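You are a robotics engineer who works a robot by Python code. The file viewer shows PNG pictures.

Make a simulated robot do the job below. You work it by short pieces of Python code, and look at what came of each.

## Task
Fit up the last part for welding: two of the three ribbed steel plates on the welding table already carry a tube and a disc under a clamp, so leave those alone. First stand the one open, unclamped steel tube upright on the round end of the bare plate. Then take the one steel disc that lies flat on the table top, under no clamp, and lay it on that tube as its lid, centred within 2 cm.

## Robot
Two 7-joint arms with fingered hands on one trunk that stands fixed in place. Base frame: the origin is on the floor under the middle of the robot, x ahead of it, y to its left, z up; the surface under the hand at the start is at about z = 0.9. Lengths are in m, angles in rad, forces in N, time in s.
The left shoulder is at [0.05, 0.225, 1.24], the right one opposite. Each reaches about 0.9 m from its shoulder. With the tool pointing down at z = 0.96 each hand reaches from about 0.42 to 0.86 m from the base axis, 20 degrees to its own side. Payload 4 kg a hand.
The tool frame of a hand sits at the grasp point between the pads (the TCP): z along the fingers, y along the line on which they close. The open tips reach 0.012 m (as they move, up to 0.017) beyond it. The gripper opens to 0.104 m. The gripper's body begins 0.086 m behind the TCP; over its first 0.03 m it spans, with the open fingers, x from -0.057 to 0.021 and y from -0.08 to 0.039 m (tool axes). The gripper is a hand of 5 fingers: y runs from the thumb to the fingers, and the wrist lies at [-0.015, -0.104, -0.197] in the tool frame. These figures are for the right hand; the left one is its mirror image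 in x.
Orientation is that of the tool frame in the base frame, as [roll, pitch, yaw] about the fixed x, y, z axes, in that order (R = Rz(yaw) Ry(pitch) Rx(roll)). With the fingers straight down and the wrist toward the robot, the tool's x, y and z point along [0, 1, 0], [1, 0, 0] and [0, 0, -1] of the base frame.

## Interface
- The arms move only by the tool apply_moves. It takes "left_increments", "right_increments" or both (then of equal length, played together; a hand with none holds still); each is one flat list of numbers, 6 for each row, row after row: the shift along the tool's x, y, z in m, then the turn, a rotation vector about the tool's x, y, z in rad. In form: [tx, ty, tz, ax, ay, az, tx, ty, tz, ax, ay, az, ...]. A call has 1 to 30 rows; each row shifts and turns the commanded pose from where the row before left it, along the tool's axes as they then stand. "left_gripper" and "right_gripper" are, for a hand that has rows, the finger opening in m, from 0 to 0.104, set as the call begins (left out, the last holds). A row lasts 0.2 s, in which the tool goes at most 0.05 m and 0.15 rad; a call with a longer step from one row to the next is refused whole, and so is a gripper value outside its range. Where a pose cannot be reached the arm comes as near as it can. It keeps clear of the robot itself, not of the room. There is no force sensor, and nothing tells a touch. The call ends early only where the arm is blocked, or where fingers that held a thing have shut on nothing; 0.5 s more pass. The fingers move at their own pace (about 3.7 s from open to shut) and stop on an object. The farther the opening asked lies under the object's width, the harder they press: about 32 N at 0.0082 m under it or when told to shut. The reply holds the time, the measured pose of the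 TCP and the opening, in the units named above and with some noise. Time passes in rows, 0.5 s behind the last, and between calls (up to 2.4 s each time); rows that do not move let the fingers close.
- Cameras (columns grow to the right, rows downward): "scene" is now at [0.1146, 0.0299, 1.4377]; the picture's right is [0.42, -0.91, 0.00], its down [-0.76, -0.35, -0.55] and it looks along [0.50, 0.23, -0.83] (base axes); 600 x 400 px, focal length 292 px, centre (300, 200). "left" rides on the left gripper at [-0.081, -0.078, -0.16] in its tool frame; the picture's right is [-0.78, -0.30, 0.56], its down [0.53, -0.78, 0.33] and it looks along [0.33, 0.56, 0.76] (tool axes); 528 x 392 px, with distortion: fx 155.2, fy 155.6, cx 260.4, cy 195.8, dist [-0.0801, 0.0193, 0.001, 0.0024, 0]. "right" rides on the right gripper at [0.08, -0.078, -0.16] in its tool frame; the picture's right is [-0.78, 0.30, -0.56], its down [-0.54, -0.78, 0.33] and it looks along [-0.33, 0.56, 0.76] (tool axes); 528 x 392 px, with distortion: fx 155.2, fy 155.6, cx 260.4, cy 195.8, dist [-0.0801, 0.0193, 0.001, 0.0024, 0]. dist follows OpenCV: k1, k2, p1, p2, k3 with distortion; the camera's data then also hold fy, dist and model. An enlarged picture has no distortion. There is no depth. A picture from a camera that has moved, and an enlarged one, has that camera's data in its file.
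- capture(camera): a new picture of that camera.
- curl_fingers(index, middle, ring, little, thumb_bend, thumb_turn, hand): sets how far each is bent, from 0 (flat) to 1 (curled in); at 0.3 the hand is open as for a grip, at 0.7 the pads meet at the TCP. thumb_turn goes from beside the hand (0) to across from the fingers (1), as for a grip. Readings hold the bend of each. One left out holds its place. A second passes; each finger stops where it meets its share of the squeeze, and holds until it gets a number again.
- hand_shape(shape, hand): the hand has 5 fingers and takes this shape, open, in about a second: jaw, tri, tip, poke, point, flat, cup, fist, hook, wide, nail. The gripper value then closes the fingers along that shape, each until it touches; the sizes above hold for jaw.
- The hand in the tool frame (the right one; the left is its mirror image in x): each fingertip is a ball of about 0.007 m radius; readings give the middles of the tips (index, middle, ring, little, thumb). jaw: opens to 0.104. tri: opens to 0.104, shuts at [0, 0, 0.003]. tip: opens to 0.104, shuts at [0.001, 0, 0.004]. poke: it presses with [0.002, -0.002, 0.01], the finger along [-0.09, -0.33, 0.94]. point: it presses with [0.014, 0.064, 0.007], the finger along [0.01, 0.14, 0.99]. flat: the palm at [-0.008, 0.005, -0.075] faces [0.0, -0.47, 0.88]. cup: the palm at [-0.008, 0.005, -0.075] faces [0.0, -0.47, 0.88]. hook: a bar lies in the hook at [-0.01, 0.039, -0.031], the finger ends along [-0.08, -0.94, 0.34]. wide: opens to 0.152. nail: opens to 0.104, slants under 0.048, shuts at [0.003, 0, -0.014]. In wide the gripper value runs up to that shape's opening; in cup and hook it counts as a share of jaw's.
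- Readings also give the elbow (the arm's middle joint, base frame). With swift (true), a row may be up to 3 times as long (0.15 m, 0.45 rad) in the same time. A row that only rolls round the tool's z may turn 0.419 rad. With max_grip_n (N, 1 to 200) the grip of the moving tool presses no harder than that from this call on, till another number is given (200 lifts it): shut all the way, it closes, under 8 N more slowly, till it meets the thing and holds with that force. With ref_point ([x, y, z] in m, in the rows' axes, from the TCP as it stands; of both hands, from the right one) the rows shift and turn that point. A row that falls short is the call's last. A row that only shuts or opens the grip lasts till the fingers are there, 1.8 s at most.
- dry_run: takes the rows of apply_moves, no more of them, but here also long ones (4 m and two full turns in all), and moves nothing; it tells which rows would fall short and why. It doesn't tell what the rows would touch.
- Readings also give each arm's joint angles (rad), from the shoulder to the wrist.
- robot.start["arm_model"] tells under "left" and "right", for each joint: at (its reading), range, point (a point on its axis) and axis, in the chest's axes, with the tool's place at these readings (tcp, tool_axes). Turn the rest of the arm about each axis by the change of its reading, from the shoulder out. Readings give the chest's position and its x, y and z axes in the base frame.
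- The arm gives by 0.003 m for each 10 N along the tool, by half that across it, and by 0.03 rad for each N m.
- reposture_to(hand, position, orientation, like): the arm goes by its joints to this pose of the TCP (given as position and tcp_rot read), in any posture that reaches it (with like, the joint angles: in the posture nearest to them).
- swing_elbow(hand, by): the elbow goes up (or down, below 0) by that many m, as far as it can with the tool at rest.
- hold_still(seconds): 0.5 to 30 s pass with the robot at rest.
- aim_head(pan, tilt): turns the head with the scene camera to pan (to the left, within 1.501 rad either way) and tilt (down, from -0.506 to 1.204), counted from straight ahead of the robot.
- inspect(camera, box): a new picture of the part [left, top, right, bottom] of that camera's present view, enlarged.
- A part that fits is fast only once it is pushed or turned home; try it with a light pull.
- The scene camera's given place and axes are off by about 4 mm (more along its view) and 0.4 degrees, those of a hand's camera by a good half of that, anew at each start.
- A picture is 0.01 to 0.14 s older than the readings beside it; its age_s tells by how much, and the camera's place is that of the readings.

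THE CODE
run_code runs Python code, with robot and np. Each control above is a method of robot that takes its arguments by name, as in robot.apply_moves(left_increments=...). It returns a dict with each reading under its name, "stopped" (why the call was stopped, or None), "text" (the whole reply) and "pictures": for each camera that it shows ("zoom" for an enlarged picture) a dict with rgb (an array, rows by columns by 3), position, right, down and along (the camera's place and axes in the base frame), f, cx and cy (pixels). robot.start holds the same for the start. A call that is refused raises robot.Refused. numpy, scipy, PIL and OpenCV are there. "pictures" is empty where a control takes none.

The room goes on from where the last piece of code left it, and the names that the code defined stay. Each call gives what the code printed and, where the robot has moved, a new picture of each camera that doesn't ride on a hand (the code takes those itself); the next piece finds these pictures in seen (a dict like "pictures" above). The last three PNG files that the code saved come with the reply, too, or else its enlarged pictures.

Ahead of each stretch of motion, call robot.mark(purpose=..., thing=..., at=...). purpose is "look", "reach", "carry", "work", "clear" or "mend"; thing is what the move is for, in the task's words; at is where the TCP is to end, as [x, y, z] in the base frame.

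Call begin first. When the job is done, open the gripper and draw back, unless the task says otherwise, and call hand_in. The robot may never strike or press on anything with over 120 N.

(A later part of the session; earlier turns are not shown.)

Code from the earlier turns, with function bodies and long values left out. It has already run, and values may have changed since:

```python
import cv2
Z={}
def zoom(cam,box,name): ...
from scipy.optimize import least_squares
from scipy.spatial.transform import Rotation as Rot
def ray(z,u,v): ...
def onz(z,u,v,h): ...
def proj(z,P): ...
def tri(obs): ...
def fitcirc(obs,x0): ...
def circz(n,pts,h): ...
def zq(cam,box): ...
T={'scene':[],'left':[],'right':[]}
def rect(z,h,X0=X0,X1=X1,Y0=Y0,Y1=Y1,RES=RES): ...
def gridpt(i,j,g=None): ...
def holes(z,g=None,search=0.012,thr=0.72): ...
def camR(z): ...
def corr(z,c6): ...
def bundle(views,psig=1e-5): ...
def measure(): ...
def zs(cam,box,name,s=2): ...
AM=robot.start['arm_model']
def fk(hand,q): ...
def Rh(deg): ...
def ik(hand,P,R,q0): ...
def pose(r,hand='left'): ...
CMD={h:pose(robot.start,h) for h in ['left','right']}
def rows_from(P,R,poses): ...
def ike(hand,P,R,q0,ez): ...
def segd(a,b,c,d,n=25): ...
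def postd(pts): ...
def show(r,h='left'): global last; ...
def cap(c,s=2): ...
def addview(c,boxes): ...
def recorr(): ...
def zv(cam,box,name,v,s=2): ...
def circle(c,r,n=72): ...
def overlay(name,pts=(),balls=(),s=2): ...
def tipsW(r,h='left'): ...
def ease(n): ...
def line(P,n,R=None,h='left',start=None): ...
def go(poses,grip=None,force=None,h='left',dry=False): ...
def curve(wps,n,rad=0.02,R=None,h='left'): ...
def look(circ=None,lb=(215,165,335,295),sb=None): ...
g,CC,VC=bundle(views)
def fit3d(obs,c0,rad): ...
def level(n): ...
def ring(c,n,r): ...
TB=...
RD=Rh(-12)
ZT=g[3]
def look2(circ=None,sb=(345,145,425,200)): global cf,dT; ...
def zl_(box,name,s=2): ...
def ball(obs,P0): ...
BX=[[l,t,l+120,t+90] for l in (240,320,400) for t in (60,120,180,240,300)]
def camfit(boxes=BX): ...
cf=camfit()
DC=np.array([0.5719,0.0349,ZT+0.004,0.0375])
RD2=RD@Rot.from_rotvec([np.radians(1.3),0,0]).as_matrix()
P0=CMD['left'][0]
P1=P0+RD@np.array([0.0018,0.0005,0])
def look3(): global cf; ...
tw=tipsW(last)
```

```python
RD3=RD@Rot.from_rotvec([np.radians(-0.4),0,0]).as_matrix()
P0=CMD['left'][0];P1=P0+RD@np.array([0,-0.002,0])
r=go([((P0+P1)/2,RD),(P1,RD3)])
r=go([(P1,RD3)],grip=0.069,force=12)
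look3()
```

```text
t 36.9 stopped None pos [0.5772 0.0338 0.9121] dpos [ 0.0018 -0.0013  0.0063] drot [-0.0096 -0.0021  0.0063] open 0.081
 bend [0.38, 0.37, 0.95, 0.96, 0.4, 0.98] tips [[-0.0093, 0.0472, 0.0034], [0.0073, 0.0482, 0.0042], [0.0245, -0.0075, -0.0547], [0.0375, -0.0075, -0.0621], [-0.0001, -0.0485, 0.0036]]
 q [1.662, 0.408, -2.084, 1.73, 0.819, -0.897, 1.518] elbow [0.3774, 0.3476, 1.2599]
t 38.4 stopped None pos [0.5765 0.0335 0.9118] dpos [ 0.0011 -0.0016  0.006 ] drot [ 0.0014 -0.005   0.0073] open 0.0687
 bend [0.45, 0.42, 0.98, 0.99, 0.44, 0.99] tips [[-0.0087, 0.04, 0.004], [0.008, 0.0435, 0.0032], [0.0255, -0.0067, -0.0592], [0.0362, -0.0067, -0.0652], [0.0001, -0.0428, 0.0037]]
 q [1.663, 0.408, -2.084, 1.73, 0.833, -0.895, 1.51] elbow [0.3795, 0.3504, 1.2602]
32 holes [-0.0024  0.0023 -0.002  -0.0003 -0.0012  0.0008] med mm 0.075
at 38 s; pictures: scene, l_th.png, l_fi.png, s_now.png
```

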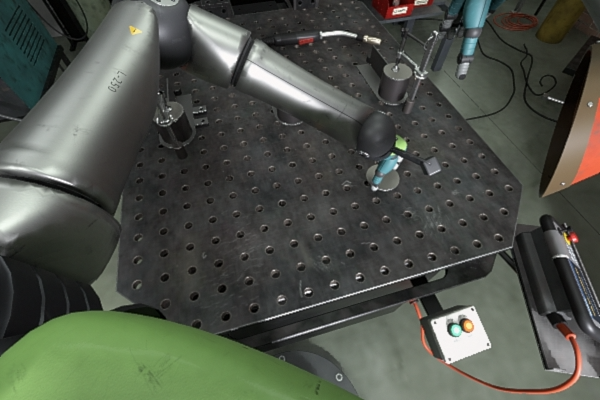

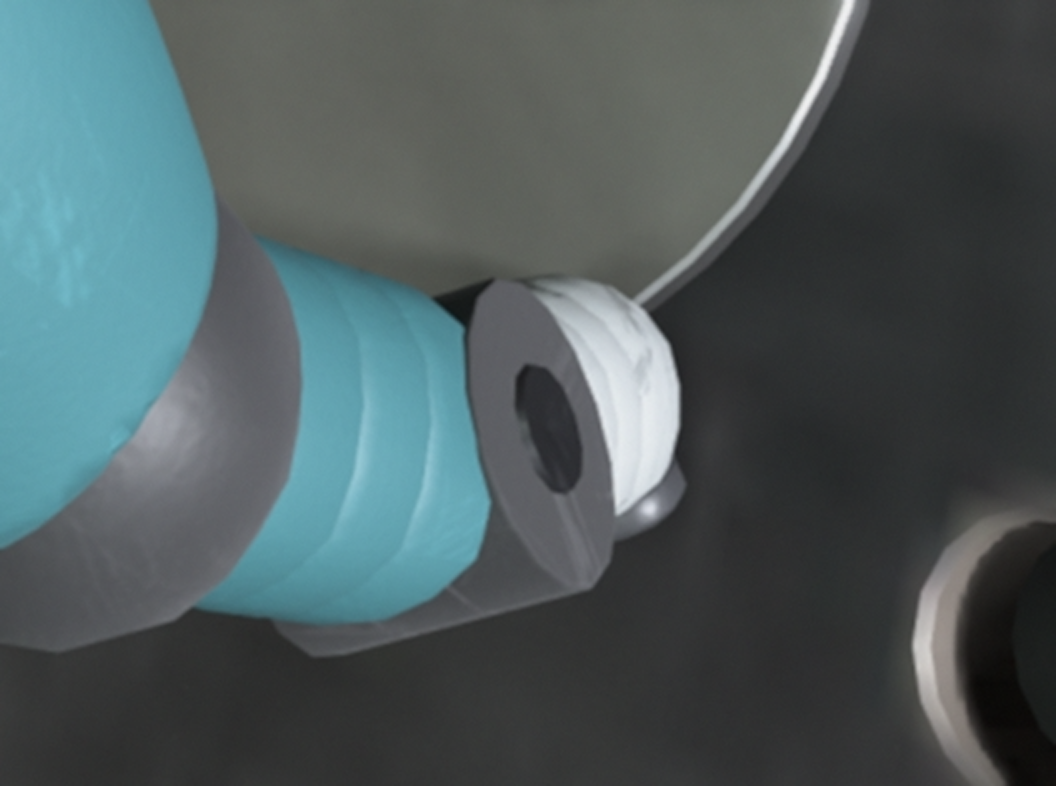

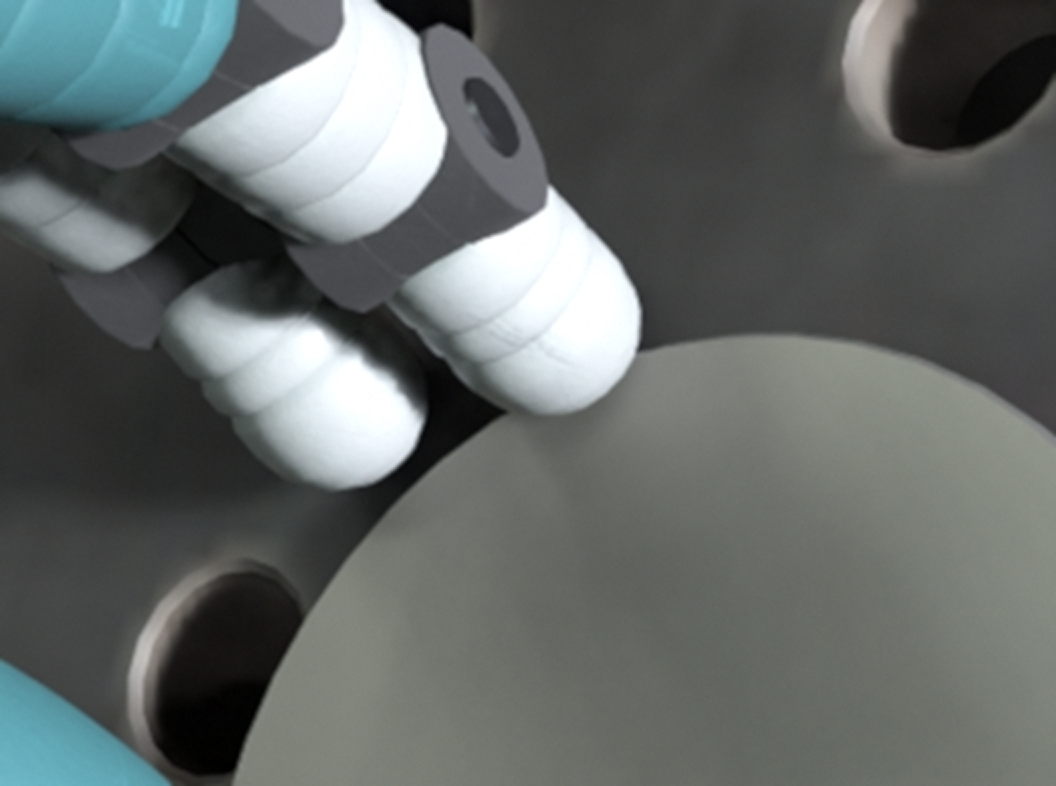

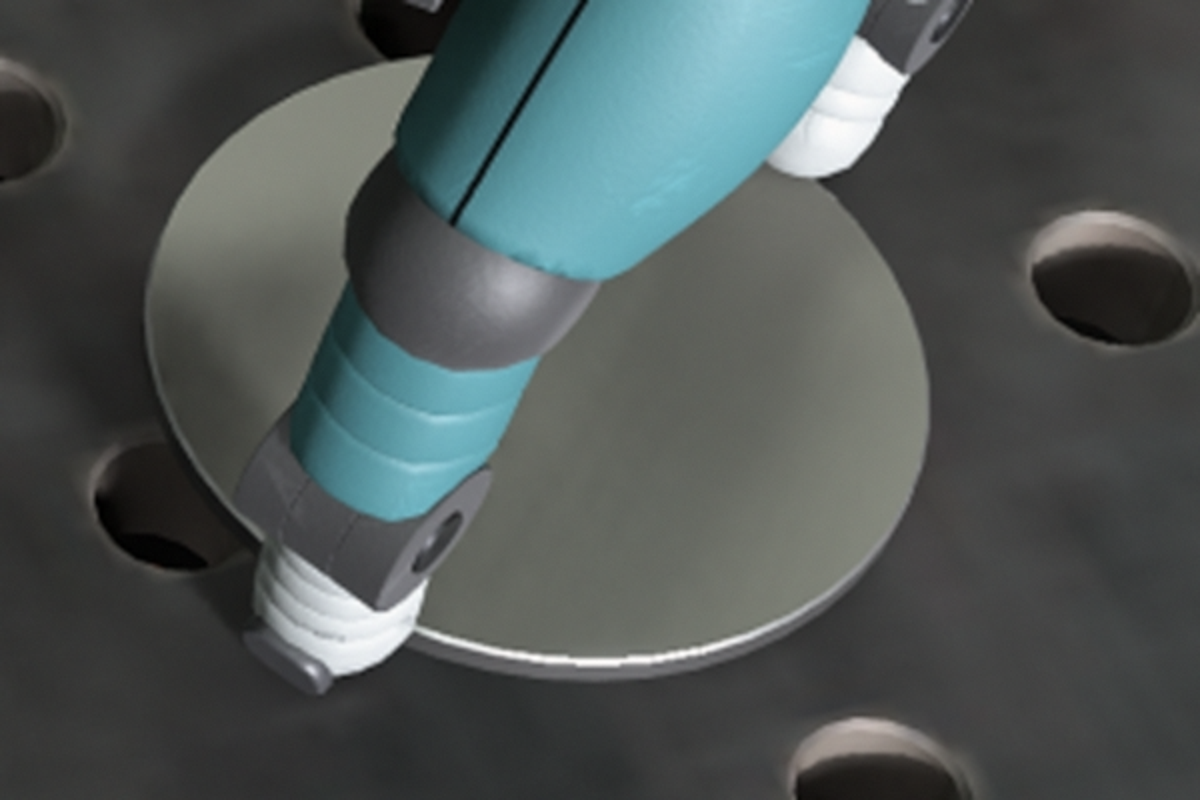

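```python
tw=tipsW(last)
d_,e=fitcirc({'s_now':[(150/2,310/2),(185/2,190/2),(290/2,96/2),(420/2,57/2),(885/2,255/2),(930/2,400/2),(872/2,550/2),(750/2,630/2),(600/2,656/2)],'l_fi':[(233/2,780/2),(303/2,610/2),(480/2,430/2),(760/2,333/2),(900/2,355/2),(1020/2,414/2)],'l_th':[(842/2,5/2),(780/2,140/2),(670/2,268/2)]},DC);print(d_,e)
DC[:2]=d_[:2]
print('thumb',ball({'l_th':[(560,277),(605,286),(645,312),(672,355),(682,410),(673,460),(645,495)],'s_now':[(254,600),(340,677),(375,666),(403,643),(420,612)]},tw[4]))
print('index',ball({'l_fi':[(475,390),(515,412),(560,415),(605,396),(633,360),(642,315),(628,270)],'s_now':[(769,164),(788,175),(815,179),(845,169),(868,147),(883,120)]},tw[0]))
for rr in (0.0066,0.007,0.0074):
    def res(x): return [np.linalg.norm(np.cross(x-o,d))-rr for o,d in [ray(Z['l_fi'],u/2,v_/2) for u,v_ in [(252,452),(290,479),(335,491),(380,481),(413,449),(428,405)]]]
    print('middle',rr,RD.T@(least_squares(res,tw[1],x_scale=.001).x-np.array([*DC[:2],ZT])))
```

```text
[0.5704 0.0353 0.9099 0.0375] 0.0004
thumb (array([ 0.0003, -0.0418, -0.0079]), np.float64(0.007539769102106079), np.float64(0.0002019415932215272))
index (array([-0.0086,  0.0389, -0.008 ]), np.float64(0.006683911151318601), np.float64(0.00020665410998760812))
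middle 0.0066 [ 0.0048  0.0384 -0.0155]
middle 0.007 [ 0.0096  0.0454 -0.0062]
middle 0.0074 [0.0144 0.0524 0.0031]
at 38 s; pictures: none, as the robot has not moved
```

```python
P0=CMD['left'][0]
robot.mark(purpose='carry',thing='steel disc',at=[float(TB[0]),float(TB[1]),0.982])
r=go(line(P0+[0.001,-0.001,0.016],6))
look3()
```

```text
t 39.9 stopped None pos [0.5747 0.0342 0.9217] dpos [-0.0017  0.0001 -0.0001] drot [ 0.0014 -0.003   0.0043] open 0.0672
 bend [0.44, 0.43, 0.95, 0.96, 0.45, 0.99] tips [[-0.0092, 0.0406, 0.0041], [0.009, 0.0424, 0.004], [0.0251, -0.0066, -0.0563], [0.036, -0.0088, -0.0621], [0.0, -0.0419, 0.0037]]
 q [1.681, 0.415, -2.073, 1.745, 0.853, -0.911, 1.497] elbow [0.3758, 0.3478, 1.2678]
36 holes [-0.0027  0.0022 -0.002  -0.0009  0.001   0.0012] med mm 0.08
at 40 s; pictures: scene, l_th.png, l_fi.png, s_now.png
```

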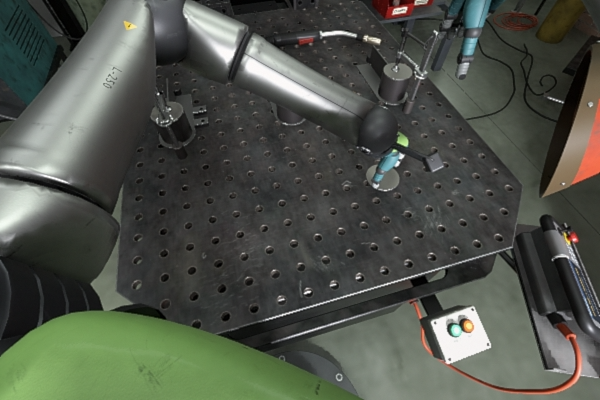

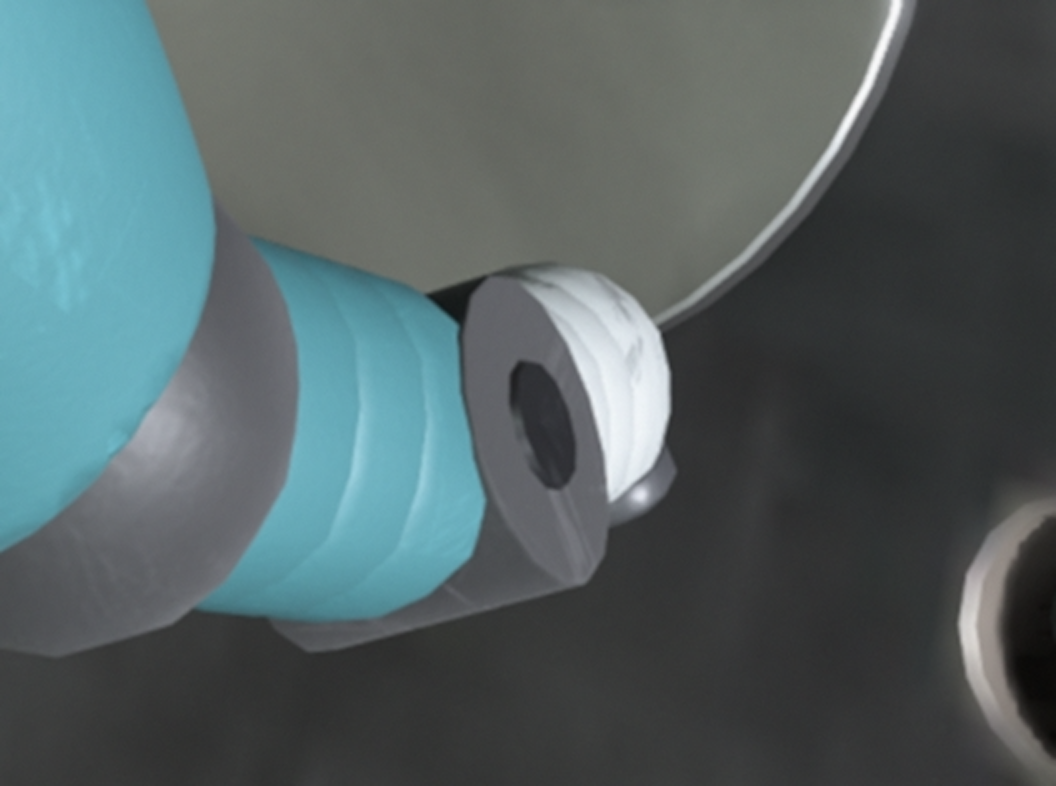

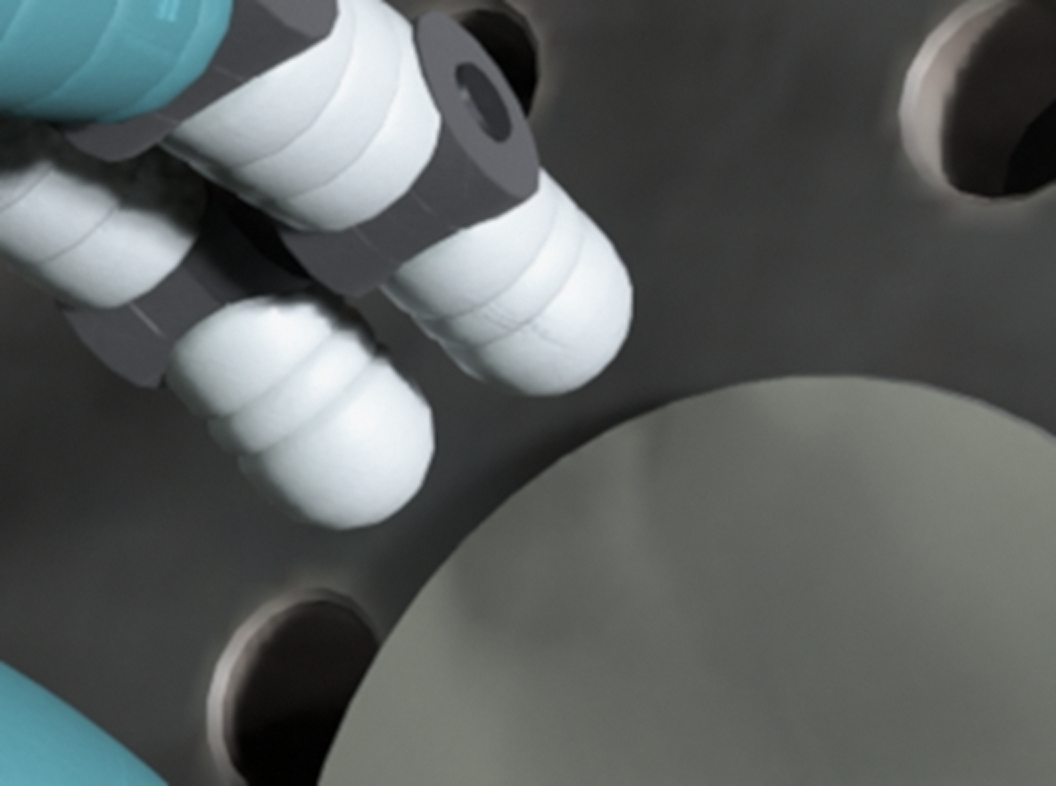

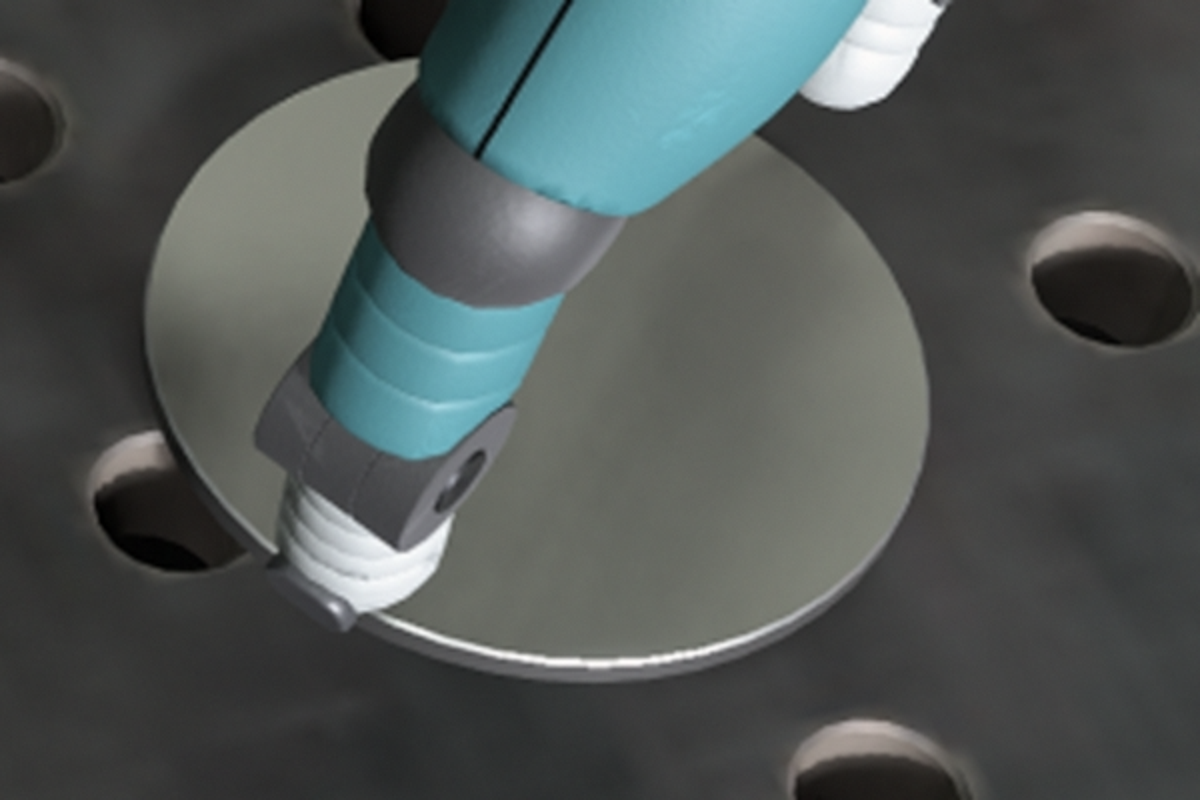

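```python
robot.mark(purpose='look',thing='near edge of the welding table',at=CMD['left'][0].tolist())
r=robot.aim_head(pan=-0.25,tilt=1.0)
print(r['text'][-300:]);print({k:v for k,v in r['pictures']['scene'].items() if k!='rgb'})
S2=cap('scene',3);cap('left');cap('right');
```

```text
-0.0432, 0.0573, -0.0193], [-0.0003, -0.0593, 0.0019]]
right_joint angles: [1.447, 0.237, -0.965, 1.403, 0.93, -1.583, 0.581]
right_elbow: [0.3943, -0.2887, 1.209]
chest position: [0.0002, -0.0005, 1.2398]
chest axes: [[1.0, 0.0, 0.0], [0.0, 1.0, 0.0], [0.0, 0.0, 1.0]]
head pan, tilt: [-0.25, 0.998]
Traceback (most recent call last):
  File "code42", line 4, in <module>
    print(r['text'][-300:]);print({k:v for k,v in r['pictures']['scene'].items() if k!='rgb'})
                                                  ~~~~~~~~~~~~~^^^^^^^^^
KeyError: 'scene'
at 41 s; pictures: scene
```

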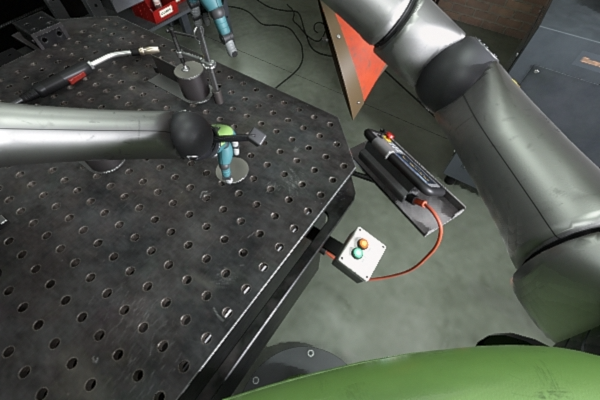

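```python
def camfit2(cam,boxes,c0,sig=(0.004,0.015),search=0.012):
    zl=[zq(cam,list(b)) for b in boxes];h=np.vstack([holes(z,g,search=search) for z in zl])
    def res(d6,full=False):
        q=corr(zl[0],c0+d6);d=h[:,2:5]@camR(q).T
        P=q['position']+d*((g[3]-q['position'][2])/d[:,2])[:,None]
        e=(P-gridpt(h[:,0],h[:,1],g))[:,:2].ravel()/0.0003
        if full: return np.median(np.abs(e))*0.3
        return np.r_[np.sign(e)*np.sqrt(np.log1p(e*e)),d6/np.array([sig[0]]*3+[sig[1]]*3)]
    s=least_squares(res,np.zeros(6),x_scale=0.001);print(cam,len(h),'holes',s.x,'med mm',round(res(s.x,True),3));return c0+s.x
SC=camfit2('scene',[[l,t,l+135,t+90] for l in (10,120,230) for t in (80,160,240,310)],VC[0])
S1=corr(robot.start['pictures']['scene'],VC[0])
S2=corr(cap('scene',3),SC);L2=corr(cap('left'),cf);RR=corr(cap('right'),VC[2])
print(S2['position'],S1['position'])
```

```text
scene 135 holes [-0.002   0.0014 -0.0007  0.0003  0.0001 -0.    ] med mm 0.076
[ 0.1182 -0.0124  1.4386] [0.1136 0.0325 1.4396]
at 41 s; pictures: scene.png, left.png, right.png
```

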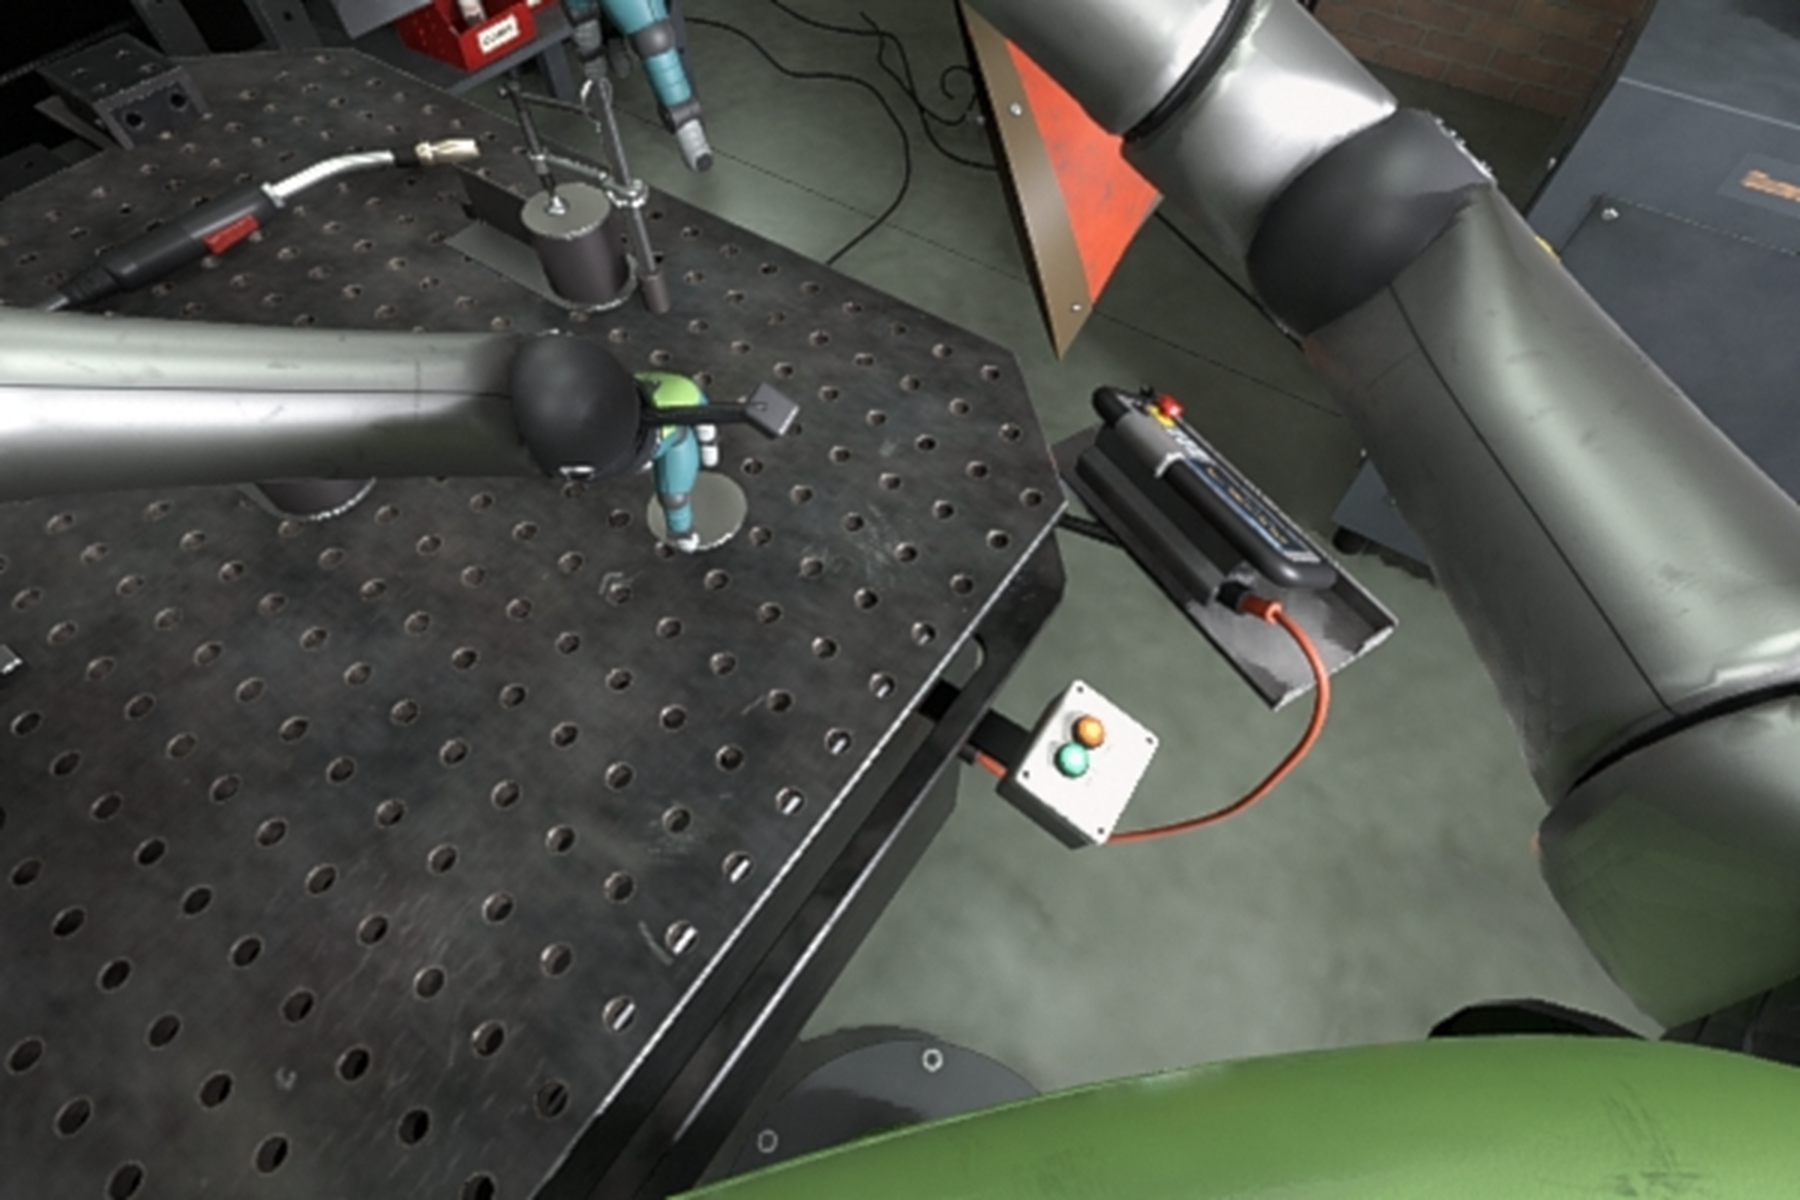

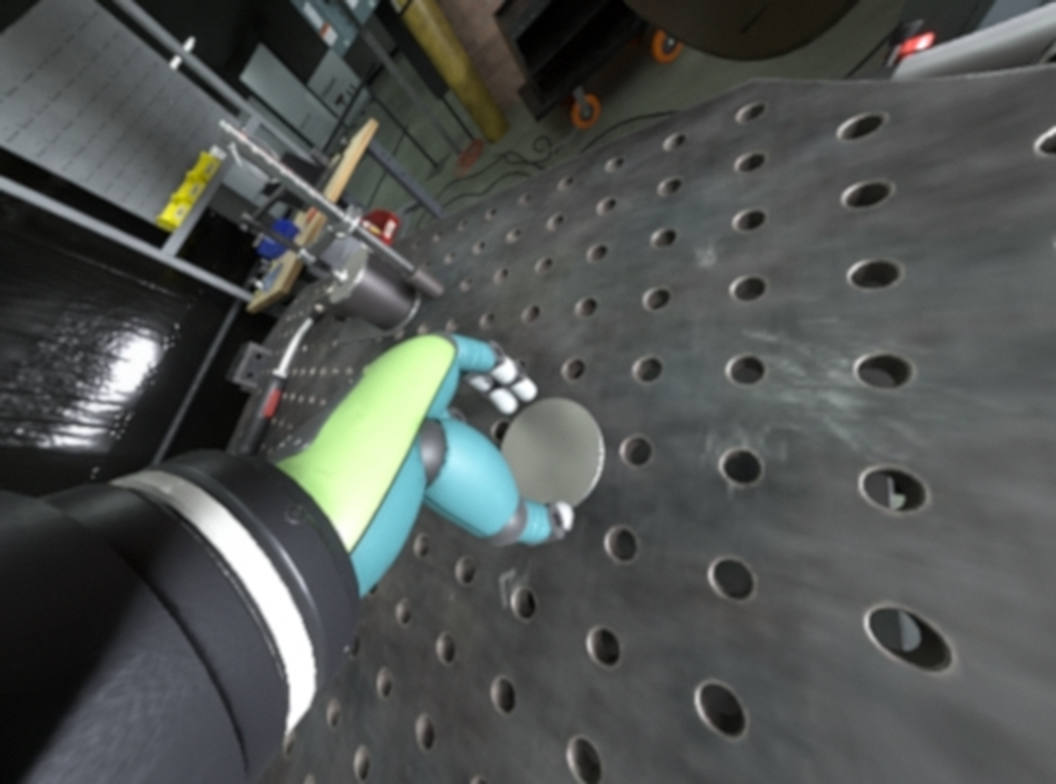

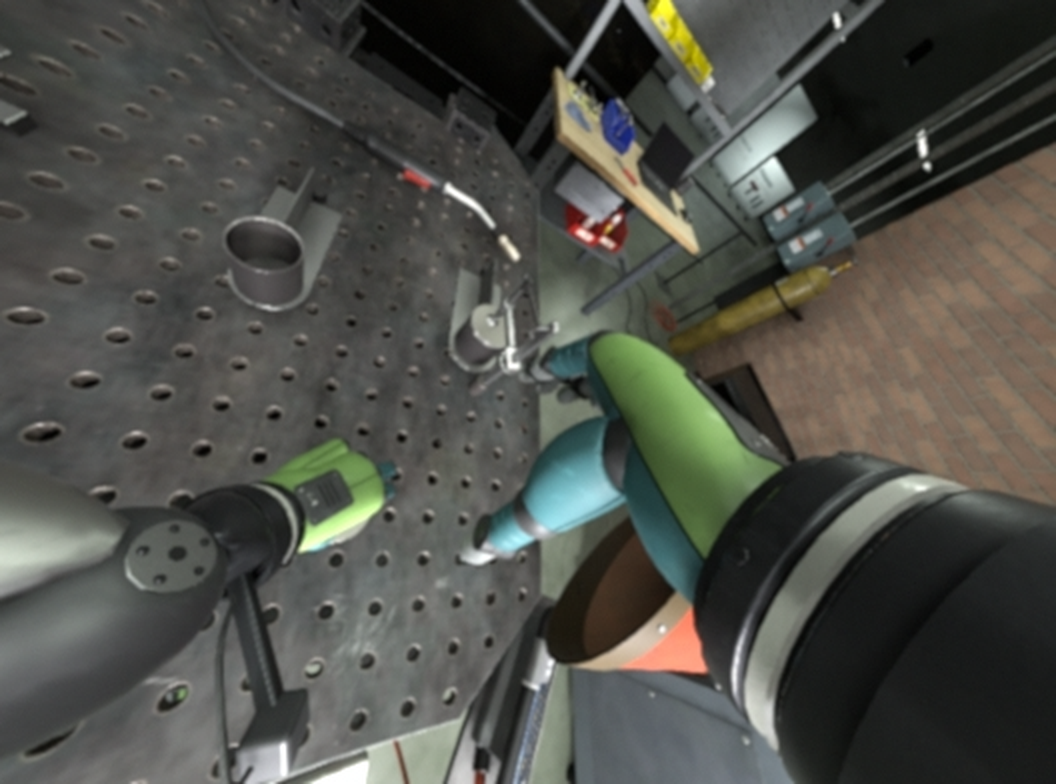

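```python
_ray=ray
def ray(z,u,v):
    if 'dist' in z:
        K=np.array([[z['f'],0,z['cx']],[0,z['fy'],z['cy']],[0,0,1]])
        x,y=cv2.undistortPointsIter(np.array([[[u,v]]],float),K,np.array(z['dist']),None,None,(cv2.TERM_CRITERIA_COUNT,100,1e-9))[0,0] if hasattr(cv2,'undistortPointsIter') else cv2.undistortPoints(np.array([[[u,v]]],float),K,np.array(z['dist']))[0,0]
        d=z['along']+x*z['right']+y*z['down'];return z['position'],d/np.linalg.norm(d)
    return _ray(z,u,v)
Z.update(S1=S1,S2=S2,L2=L2,RR=RR);sc={'S1':2.5,'S2':3,'L2':2,'RR':2}
def t_(nm,*o): 
    P,e=tri([(n,u/sc[n],v/sc[n]) for n,u,v in o]);print(nm,P,np.array(e));return P
t_('green',('S1',1137,825),('S2',1073,759))
t_('green3',('S1',1137,825),('S2',1073,759),('RR',182,693))
t_('orange',('S1',1168,815),('S2',1089,732))
t_('box screw',('S1',1183,773),('S2',1081,690))
t_('box screw',('S1',1088,808),('S2',1025,774))
t_('box screw',('S1',1220,861),('S2',1149,741))
t_('box screw',('S1',1124,899),('S2',1101,831))
t_('box corner',('S1',1186,764),('S2',1081,680),('RR',367,760))
t_('estop',('S1',1434,593),('S2',1170,405),('L2',917,44))
t_('pend plug',('S1',1412,830),('S2',1258,607),('RR',482,778))
t_('tray corner',('S1',1364,922),('S2',1274,707))
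t_('hood rivet',('S1',1408,460),('S2',1076,307))
t_('hood rivet2',('S1',1476,261),('S2',1015,108),('RR',662,629))
t_('hood low',('S1',1354,493),('S2',1060,359),('RR',556,660))
N=np.array([np.cos(g[2]),np.sin(g[2]),0]);TT=np.array([N[1],-N[0],0])
for u,v_ in [(600,1112),(760,893),(900,710),(1065,503),(1015,352)]:
    P=onz(S2,u/3,v_/3,ZT);print(P,P@N,P@TT)
def zs2(box,name):
    Z[name]=corr(zq('scene',list(box)),SC);overlay(name)
zs2([250,190,400,300],'s_edge')
Z['r_e']=corr(zq('right',[100,330,260,392]),VC[2]);overlay('r_e')
Z['T8']=corr(T['scene'][8],VC[0]);overlay('T8')
```

```text
green [ 0.3507 -0.2134  0.7781] [0.0002 0.0002]
green3 [ 0.3362 -0.1232  0.8607] [0.0596 0.0653 0.1248]
orange [ 0.3608 -0.2265  0.8012] [0.0002 0.0002]
box screw [ 0.3987 -0.2336  0.8012] [0.0012 0.0012]
box screw [ 0.3391 -0.166   0.8024] [0.0008 0.0008]
box screw [ 0.3482 -0.276   0.7844] [0.0002 0.0002]
box screw [ 0.2946 -0.2188  0.7607] [0.0001 0.0001]
box corner [ 0.412  -0.2389  0.7898] [0.0018 0.0021 0.0026]
estop [ 0.693  -0.4473  0.7816] [0.0001 0.0015 0.0014]
pend plug [ 0.4663 -0.452   0.7339] [0.0019 0.0018 0.0002]
tray corner [ 0.387  -0.4464  0.6818] [0. 0.]
hood rivet [ 0.6234 -0.2802  0.9941] [0.0003 0.0003]
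hood rivet2 [ 0.6669 -0.2302  1.129 ] [0.0006 0.0008 0.0009]
hood low [ 0.6175 -0.2742  0.9558] [0.0065 0.0056 0.012 ]
[0.1813 0.1357 0.9063] 0.22592518998325148 0.014866142507501607
[0.272  0.0358 0.9063] 0.2298368207407091 0.14973130082238317
[ 0.3674 -0.0746  0.9063] 0.23054632653967558 0.29567481063456036
[ 0.5075 -0.243   0.9063] 0.2273619576142119 0.5147036225372422
[ 0.6803 -0.2597  0.9063] 0.3477988607991077 0.6397542028302277
at 41 s; pictures: s_edge.png, r_e.png, T8.png
```

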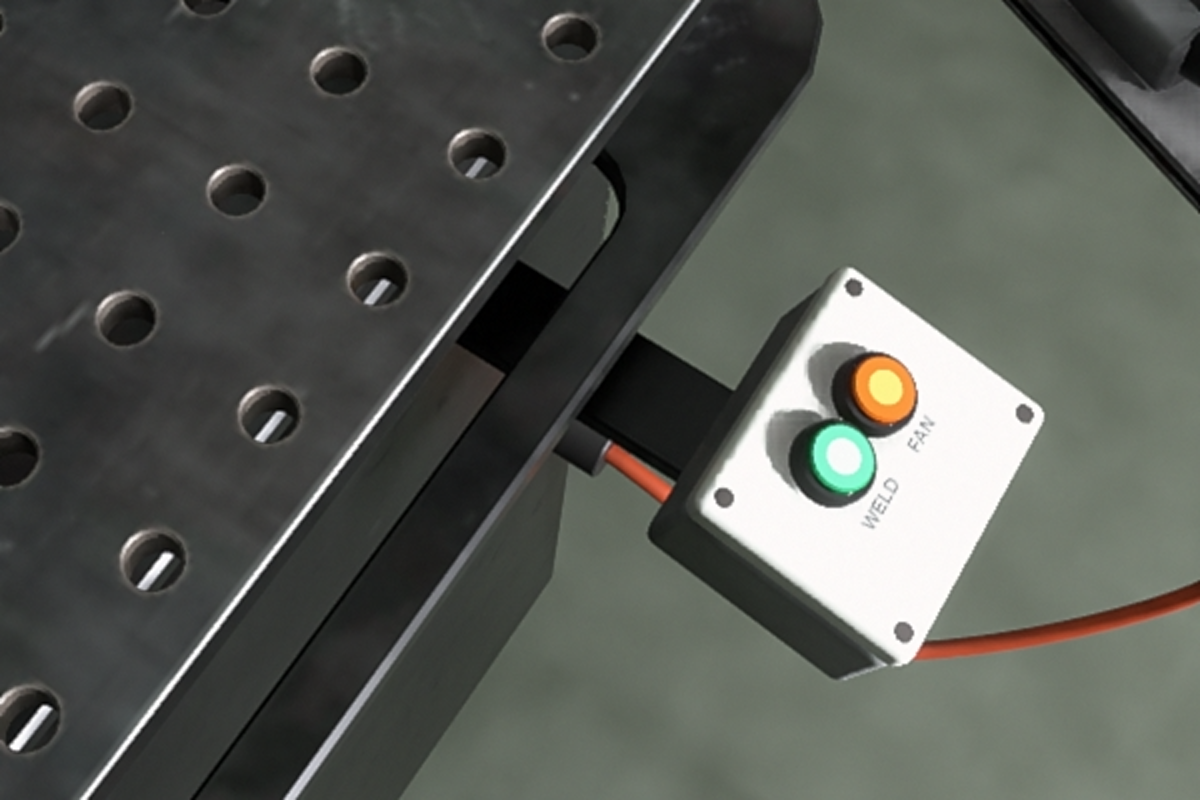

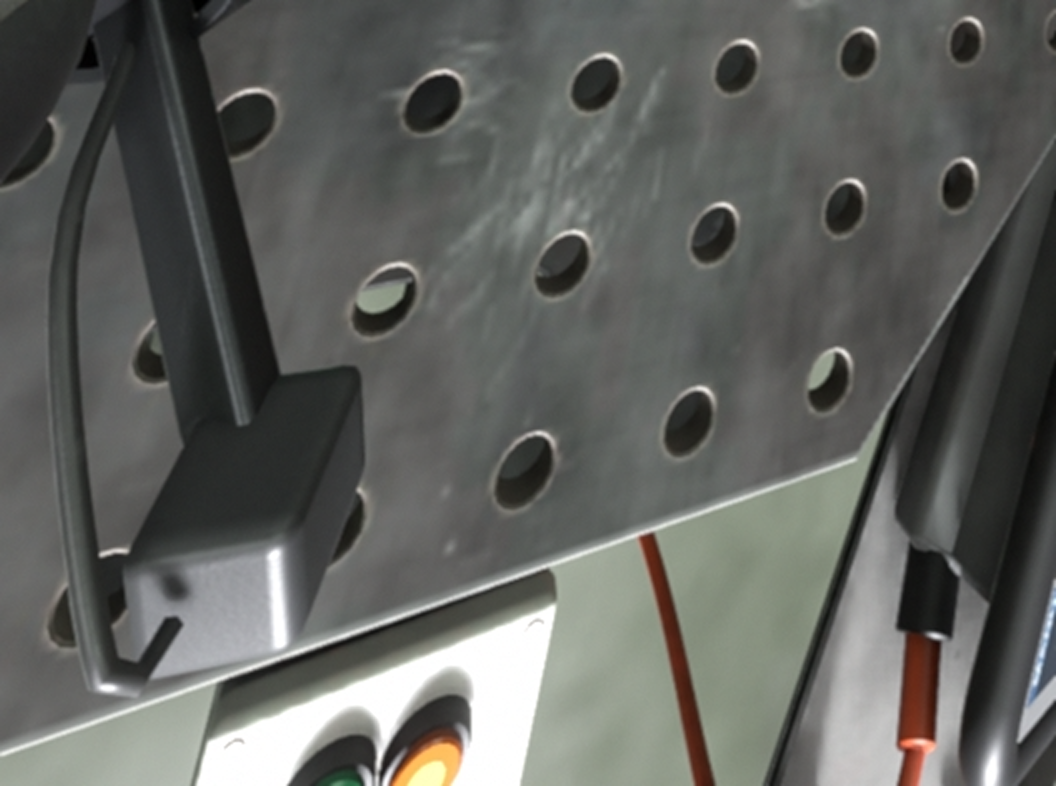

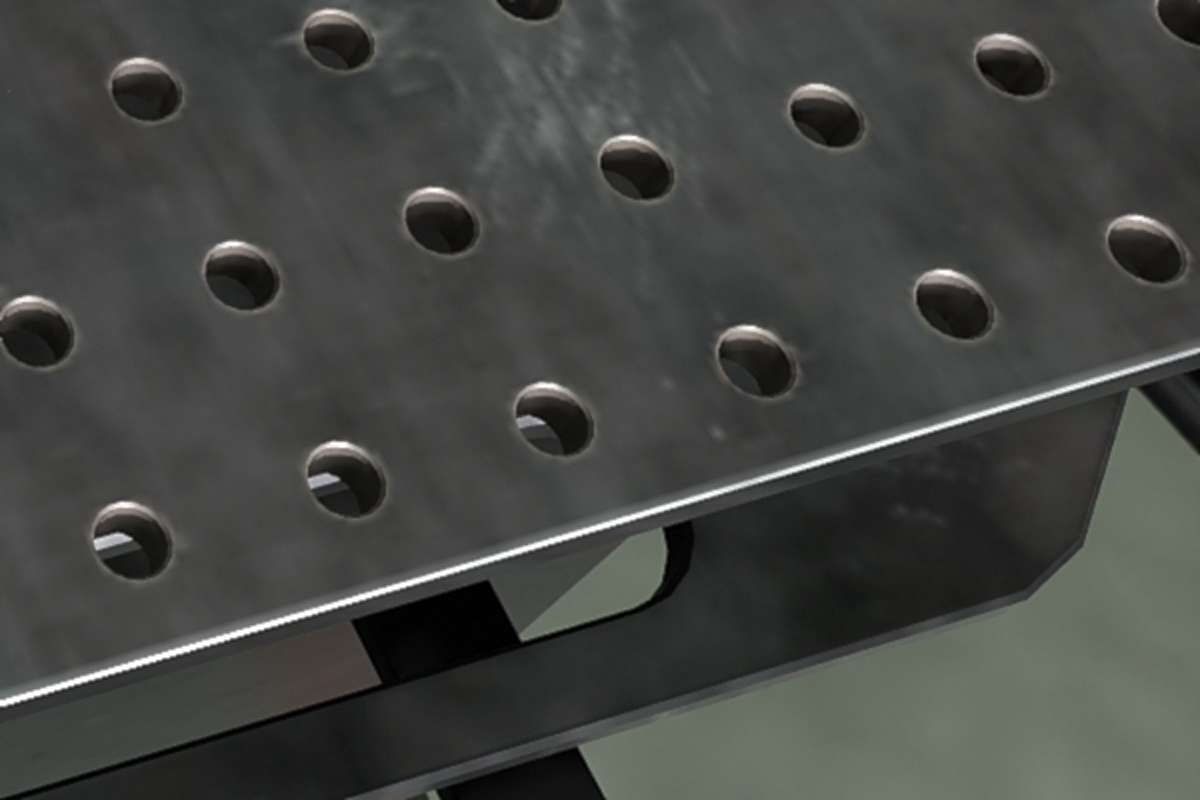

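```python
sc.update(s_edge=2,T8=2,r_e=2)
t_('frame c1',('s_edge',821,22),('T8',1083,545));t_('frame c2',('s_edge',812,75),('T8',1028,598))
t_('orange',('s_edge',884,387),('r_e',424,768));t_('screw',('s_edge',853,288),('r_e',535,627));t_('screw',('s_edge',724,497),('r_e',233,748))
for n_,u,v_ in [('s_edge',85,798),('s_edge',400,390),('s_edge',698,2),('r_e',2,752),('r_e',560,557),('r_e',855,460),('T8',2,705),('T8',600,530),('T8',1198,352)]:
    P=onz(Z[n_],u/2,v_/2,ZT-0.001);print(n_,P,round(P@N,4),round(P@TT,4))
def Rup(hd,pitch=0):
    z=np.array([np.cos(np.radians(hd)),np.sin(np.radians(hd)),0]);y=np.array([0,0,-1.]);R=np.stack([np.cross(y,z),y,z],1)
    return R@Rot.from_rotvec([-np.radians(pitch),0,0]).as_matrix()
qr0=np.array(last['right_joint angles'])
rng=np.random.default_rng(0);rg=np.array(AM['right']['range'])
for tt in [0.37,0.41]:
    Pg=(0.229-0.014)*N+tt*TT+[0,0,0.903];Ppre=Pg-0.035*N
    print(tt,Pg)
    for ez in [0.98,1.02,1.08,1.14]:
        sols=[]
        for k in range(6):
            q,e=ike('right',Ppre,Rup(40.6),rng.uniform(rg[:,0],rg[:,1])*0.7,ez)
            if e<0.01 and not any(np.abs(q-s).max()<0.05 for s in sols): sols.append(q)
        for q in sols: print('  ',ez,q.round(2),fk('right',q)[2][3].round(3))
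```

```text
frame c1 [ 0.4872 -0.2495  0.8277] [0. 0.]
frame c2 [ 0.4695 -0.2402  0.8243] [0.0002 0.0002]
orange [ 0.3658 -0.2318  0.7908] [0.0014 0.0014]
screw [ 0.4043 -0.237   0.7886] [0.0001 0.0001]
screw [ 0.3436 -0.1697  0.7887] [0.0003 0.0003]
s_edge [0.2683 0.035  0.9053] 0.2266 0.148
s_edge [ 0.3544 -0.0661  0.9053] 0.2262 0.2808
s_edge [ 0.4566 -0.1856  0.9053] 0.2261 0.438
r_e [ 0.3649 -0.0764  0.9053] 0.2274 0.2954
r_e [ 0.4462 -0.17    0.9053] 0.2283 0.4193
r_e [ 0.509  -0.2448  0.9053] 0.2273 0.517
T8 [ 0.3113 -0.0157  0.9053] 0.2263 0.2144
T8 [ 0.4004 -0.1202  0.9053] 0.2259 0.3518
T8 [ 0.4973 -0.2329  0.9053] 0.2262 0.5004
0.37 [ 0.404  -0.1412  0.903 ]
   0.98 [-0.53  0.6  -0.07  2.37 -2.41  0.82 -0.33] [-0.08  -0.421  0.98 ]
   0.98 [-0.53  0.6  -0.07  2.37  0.74 -0.82  2.81] [-0.081 -0.421  0.98 ]
   1.02 [-0.49  0.83 -0.21  2.37 -2.54  0.66 -0.04] [-0.045 -0.481  1.02 ]
   1.08 [-0.29  1.12 -0.53  2.37  0.26 -0.52 -2.65] [ 0.02  -0.536  1.08 ]
   1.14 [ 0.38  1.31 -1.3   2.37 -0.19 -0.51 -2.02] [ 0.096 -0.558  1.14 ]
0.41 [ 0.43   -0.1715  0.903 ]
   0.98 [-0.48  0.63  0.    2.3   0.89 -0.83  2.73] [-0.063 -0.431  0.98 ]
   0.98 [-0.48  0.63  0.    2.3  -2.25  0.83 -0.41] [-0.063 -0.431  0.98 ]
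   1.02 [-0.46  0.84 -0.12  2.3  -2.33  0.67 -0.2 ] [-0.038 -0.483  1.02 ]
   1.02 [-0.46  0.84 -0.12  2.3   0.81 -0.67  2.94] [-0.038 -0.483  1.02 ]
   1.08 [-0.35  1.1  -0.35  2.3  -2.57  0.48  0.21] [ 0.011 -0.535  1.08 ]
   1.08 [-0.35  1.1  -0.35  2.3   0.57 -0.48 -2.93] [ 0.011 -0.535  1.08 ]
at 41 s; pictures: none, as the robot has not moved
```

```python
NE=0.2258
tt=0.40
Pg=(NE-0.014)*N+tt*TT+[0,0,0.903];Ppre=Pg-0.04*N
Ptgt=np.array([TB[0],TB[1],0.975])-0.048*N
print(Pg,Ppre,Ptgt)
for ez in [0.96,1.0,1.05]:
  for seed in ([-0.5,0.6,0,2.3,0.85,-0.8,2.7],[-0.5,0.6,0,2.3,-2.3,0.8,-0.4]):
    q,e=ike('right',Ppre,Rup(40.6),np.array(seed),ez);print('ez',ez,q.round(2),round(e,3),fk('right',q)[2][3].round(3))
    print('   path',[fk('right',qr0+(q-qr0)*s)[0].round(3).tolist() for s in (0.2,.4,.6,.8,.9)])
    P0=Ppre
    for P in [Pg,Pg+[0,0,0.07],(Pg+Ptgt)/2+[0,0,0.06],Ptgt+[0,0,0.02],Ptgt+0.01*N]:
        for s in np.linspace(0.25,1,4):
            q,e=ik('right',P0+(P-P0)*s,Rup(40.6),q)
        P0=P;pts=fk('right',q)[2]
        print('    ',q.round(2),round(e,3),'elbow',pts[3].round(3),'wrist',pts[5].round(3))
```

```text
[ 0.4211 -0.166   0.903 ] [ 0.3907 -0.192   0.903 ] [0.641  0.2898 0.975 ]
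ez 0.96 [-0.52  0.47  0.09  2.33  0.9  -0.94  2.59] 0.0 [-0.087 -0.385  0.96 ]
   path [[0.603, 0.027, 1.08], [0.562, 0.013, 1.015], [0.52, -0.039, 0.963], [0.463, -0.115, 0.922], [0.429, -0.155, 0.909]]
     [-0.38  0.42 -0.01  2.28  0.8  -1.    2.65] 0.0 elbow [-0.05  -0.366  0.935] wrist [ 0.261 -0.283  1.007]
     [-0.29  0.45  0.04  2.44  0.81 -1.2   2.82] 0.0 elbow [-0.02  -0.379  0.933] wrist [ 0.261 -0.283  1.077]
     [ 0.22 -0.09 -0.49  2.05  0.19 -1.37  2.99] 0.0 elbow [ 0.142 -0.184  0.904] wrist [ 0.371 -0.055  1.103]
     [ 0.65 -0.39 -0.58  1.16  0.21 -0.95  2.99] 3.863 elbow [ 0.257 -0.081  0.996] wrist [0.499 0.125 1.085]
     [ 0.67 -0.39 -0.59  1.07  0.23 -0.87  2.99] 3.886 elbow [ 0.262 -0.081  1.   ] wrist [0.507 0.131 1.066]
ez 0.96 [-0.52  0.47  0.09  2.33 -2.24  0.94 -0.55] 0.0 [-0.087 -0.386  0.96 ]
   path [[0.727, -0.035, 1.151], [0.717, -0.119, 1.161], [0.624, -0.163, 1.151], [0.513, -0.148, 1.063], [0.456, -0.155, 0.985]]
     [-0.38  0.42 -0.01  2.28 -2.35  1.01 -0.49] 0.0 elbow [-0.05  -0.366  0.935] wrist [ 0.262 -0.283  1.007]
     [-0.29  0.45  0.04  2.44 -2.33  1.2  -0.32] 0.0 elbow [-0.02  -0.379  0.933] wrist [ 0.262 -0.283  1.077]
     [ 0.39  0.16 -0.7   2.05 -2.85  1.29  0.17] 0.001 elbow [ 0.195 -0.269  0.924] wrist [ 0.372 -0.055  1.104]
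     [ 0.92 -0.28 -1.06  1.08 -2.85  0.92  0.48] 0.0 elbow [ 0.321 -0.111  1.048] wrist [0.481 0.173 1.1  ]
     [ 0.92 -0.31 -1.07  0.99 -2.85  0.85  0.47] 0.0 elbow [ 0.317 -0.102  1.05 ] wrist [0.489 0.179 1.08 ]
ez 1.0 [-0.53  0.71 -0.03  2.33  0.85 -0.75  2.81] 0.0 [-0.067 -0.452  1.   ]
   path [[0.615, 0.008, 1.071], [0.578, -0.019, 0.996], [0.529, -0.074, 0.941], [0.464, -0.139, 0.908], [0.428, -0.169, 0.902]]
     [-0.36  0.63 -0.13  2.28  0.76 -0.85  2.85] 0.0 elbow [-0.033 -0.429  0.967] wrist [ 0.261 -0.283  1.007]
     [-0.28  0.67 -0.06  2.44  0.8  -1.03  2.99] 0.0 elbow [-0.008 -0.441  0.97 ] wrist [ 0.261 -0.283  1.077]
     [ 0.22 -0.09 -0.49  2.05  0.19 -1.37  2.99] 0.0 elbow [ 0.142 -0.184  0.904] wrist [ 0.371 -0.055  1.103]
     [ 0.65 -0.39 -0.58  1.16  0.21 -0.95  2.99] 3.863 elbow [ 0.257 -0.081  0.996] wrist [0.499 0.125 1.085]
     [ 0.67 -0.39 -0.59  1.07  0.23 -0.87  2.99] 3.886 elbow [ 0.262 -0.081  1.   ] wrist [0.507 0.131 1.066]
ez 1.0 [-0.53  0.71 -0.03  2.33 -2.29  0.75 -0.34] 0.0 [-0.067 -0.452  1.   ]
   path [[0.73, -0.066, 1.133], [0.719, -0.157, 1.128], [0.627, -0.188, 1.118], [0.512, -0.162, 1.038], [0.452, -0.163, 0.971]]
     [-0.36  0.63 -0.13  2.28 -2.38  0.85 -0.29] 0.0 elbow [-0.032 -0.429  0.967] wrist [ 0.262 -0.283  1.008]
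     [-0.28  0.67 -0.06  2.44 -2.34  1.03 -0.15] 0.0 elbow [-0.008 -0.442  0.971] wrist [ 0.262 -0.283  1.078]
     [ 0.39  0.16 -0.7   2.05 -2.85  1.29  0.17] 0.001 elbow [ 0.195 -0.269  0.924] wrist [ 0.372 -0.055  1.104]
     [ 0.92 -0.28 -1.06  1.08 -2.85  0.92  0.48] 0.0 elbow [ 0.321 -0.111  1.048] wrist [0.481 0.173 1.1  ]
     [ 0.92 -0.31 -1.07  0.99 -2.85  0.85  0.47] 0.0 elbow [ 0.317 -0.102  1.05 ] wrist [0.489 0.179 1.08 ]
ez 1.05 [-0.51  0.89 -0.12  2.32  0.78 -0.61  2.99] 0.399 [-0.042 -0.495  1.037]
   path [[0.626, -0.008, 1.066], [0.591, -0.046, 0.984], [0.538, -0.105, 0.927], [0.467, -0.161, 0.9], [0.429, -0.182, 0.898]]
     [-0.33  0.75 -0.22  2.28  0.72 -0.76  2.99] 0.0 elbow [-0.016 -0.462  0.99 ] wrist [ 0.261 -0.283  1.007]
     [-0.28  0.67 -0.06  2.44  0.8  -1.03  2.99] 0.0 elbow [-0.008 -0.441  0.97 ] wrist [ 0.261 -0.283  1.077]
     [ 0.22 -0.09 -0.49  2.05  0.19 -1.37  2.99] 0.0 elbow [ 0.142 -0.184  0.904] wrist [ 0.371 -0.055  1.103]
     [ 0.65 -0.39 -0.58  1.16  0.21 -0.95  2.99] 3.863 elbow [ 0.257 -0.081  0.996] wrist [0.499 0.125 1.085]
     [ 0.67 -0.39 -0.59  1.07  0.23 -0.87  2.99] 3.886 elbow [ 0.262 -0.081  1.   ] wrist [0.507 0.131 1.066]
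ez 1.05 [-0.49  0.96 -0.18  2.33 -2.44  0.56 -0.03] 0.0 [-0.029 -0.509  1.05 ]
   path [[0.734, -0.099, 1.122], [0.719, -0.198, 1.112], [0.626, -0.213, 1.099], [0.509, -0.174, 1.019], [0.448, -0.171, 0.958]]
     [-0.3   0.85 -0.29  2.28 -2.47  0.69 -0.03] 0.0 elbow [-0.001 -0.484  1.009] wrist [ 0.262 -0.283  1.008]
     [-0.24  0.92 -0.2   2.44 -2.4   0.85  0.08] 0.0 elbow [ 0.018 -0.5    1.025] wrist [ 0.262 -0.283  1.078]
     [ 0.4   0.17 -0.71  2.05 -2.85  1.28  0.19] 0.0 elbow [ 0.198 -0.273  0.926] wrist [ 0.372 -0.055  1.104]
     [ 0.92 -0.28 -1.06  1.08 -2.85  0.92  0.48] 0.0 elbow [ 0.321 -0.111  1.048] wrist [0.481 0.173 1.1  ]
     [ 0.92 -0.31 -1.07  0.99 -2.85  0.85  0.47] 0.0 elbow [ 0.317 -0.102  1.05 ] wrist [0.489 0.179 1.08 ]
at 41 s; pictures: none, as the robot has not moved
```

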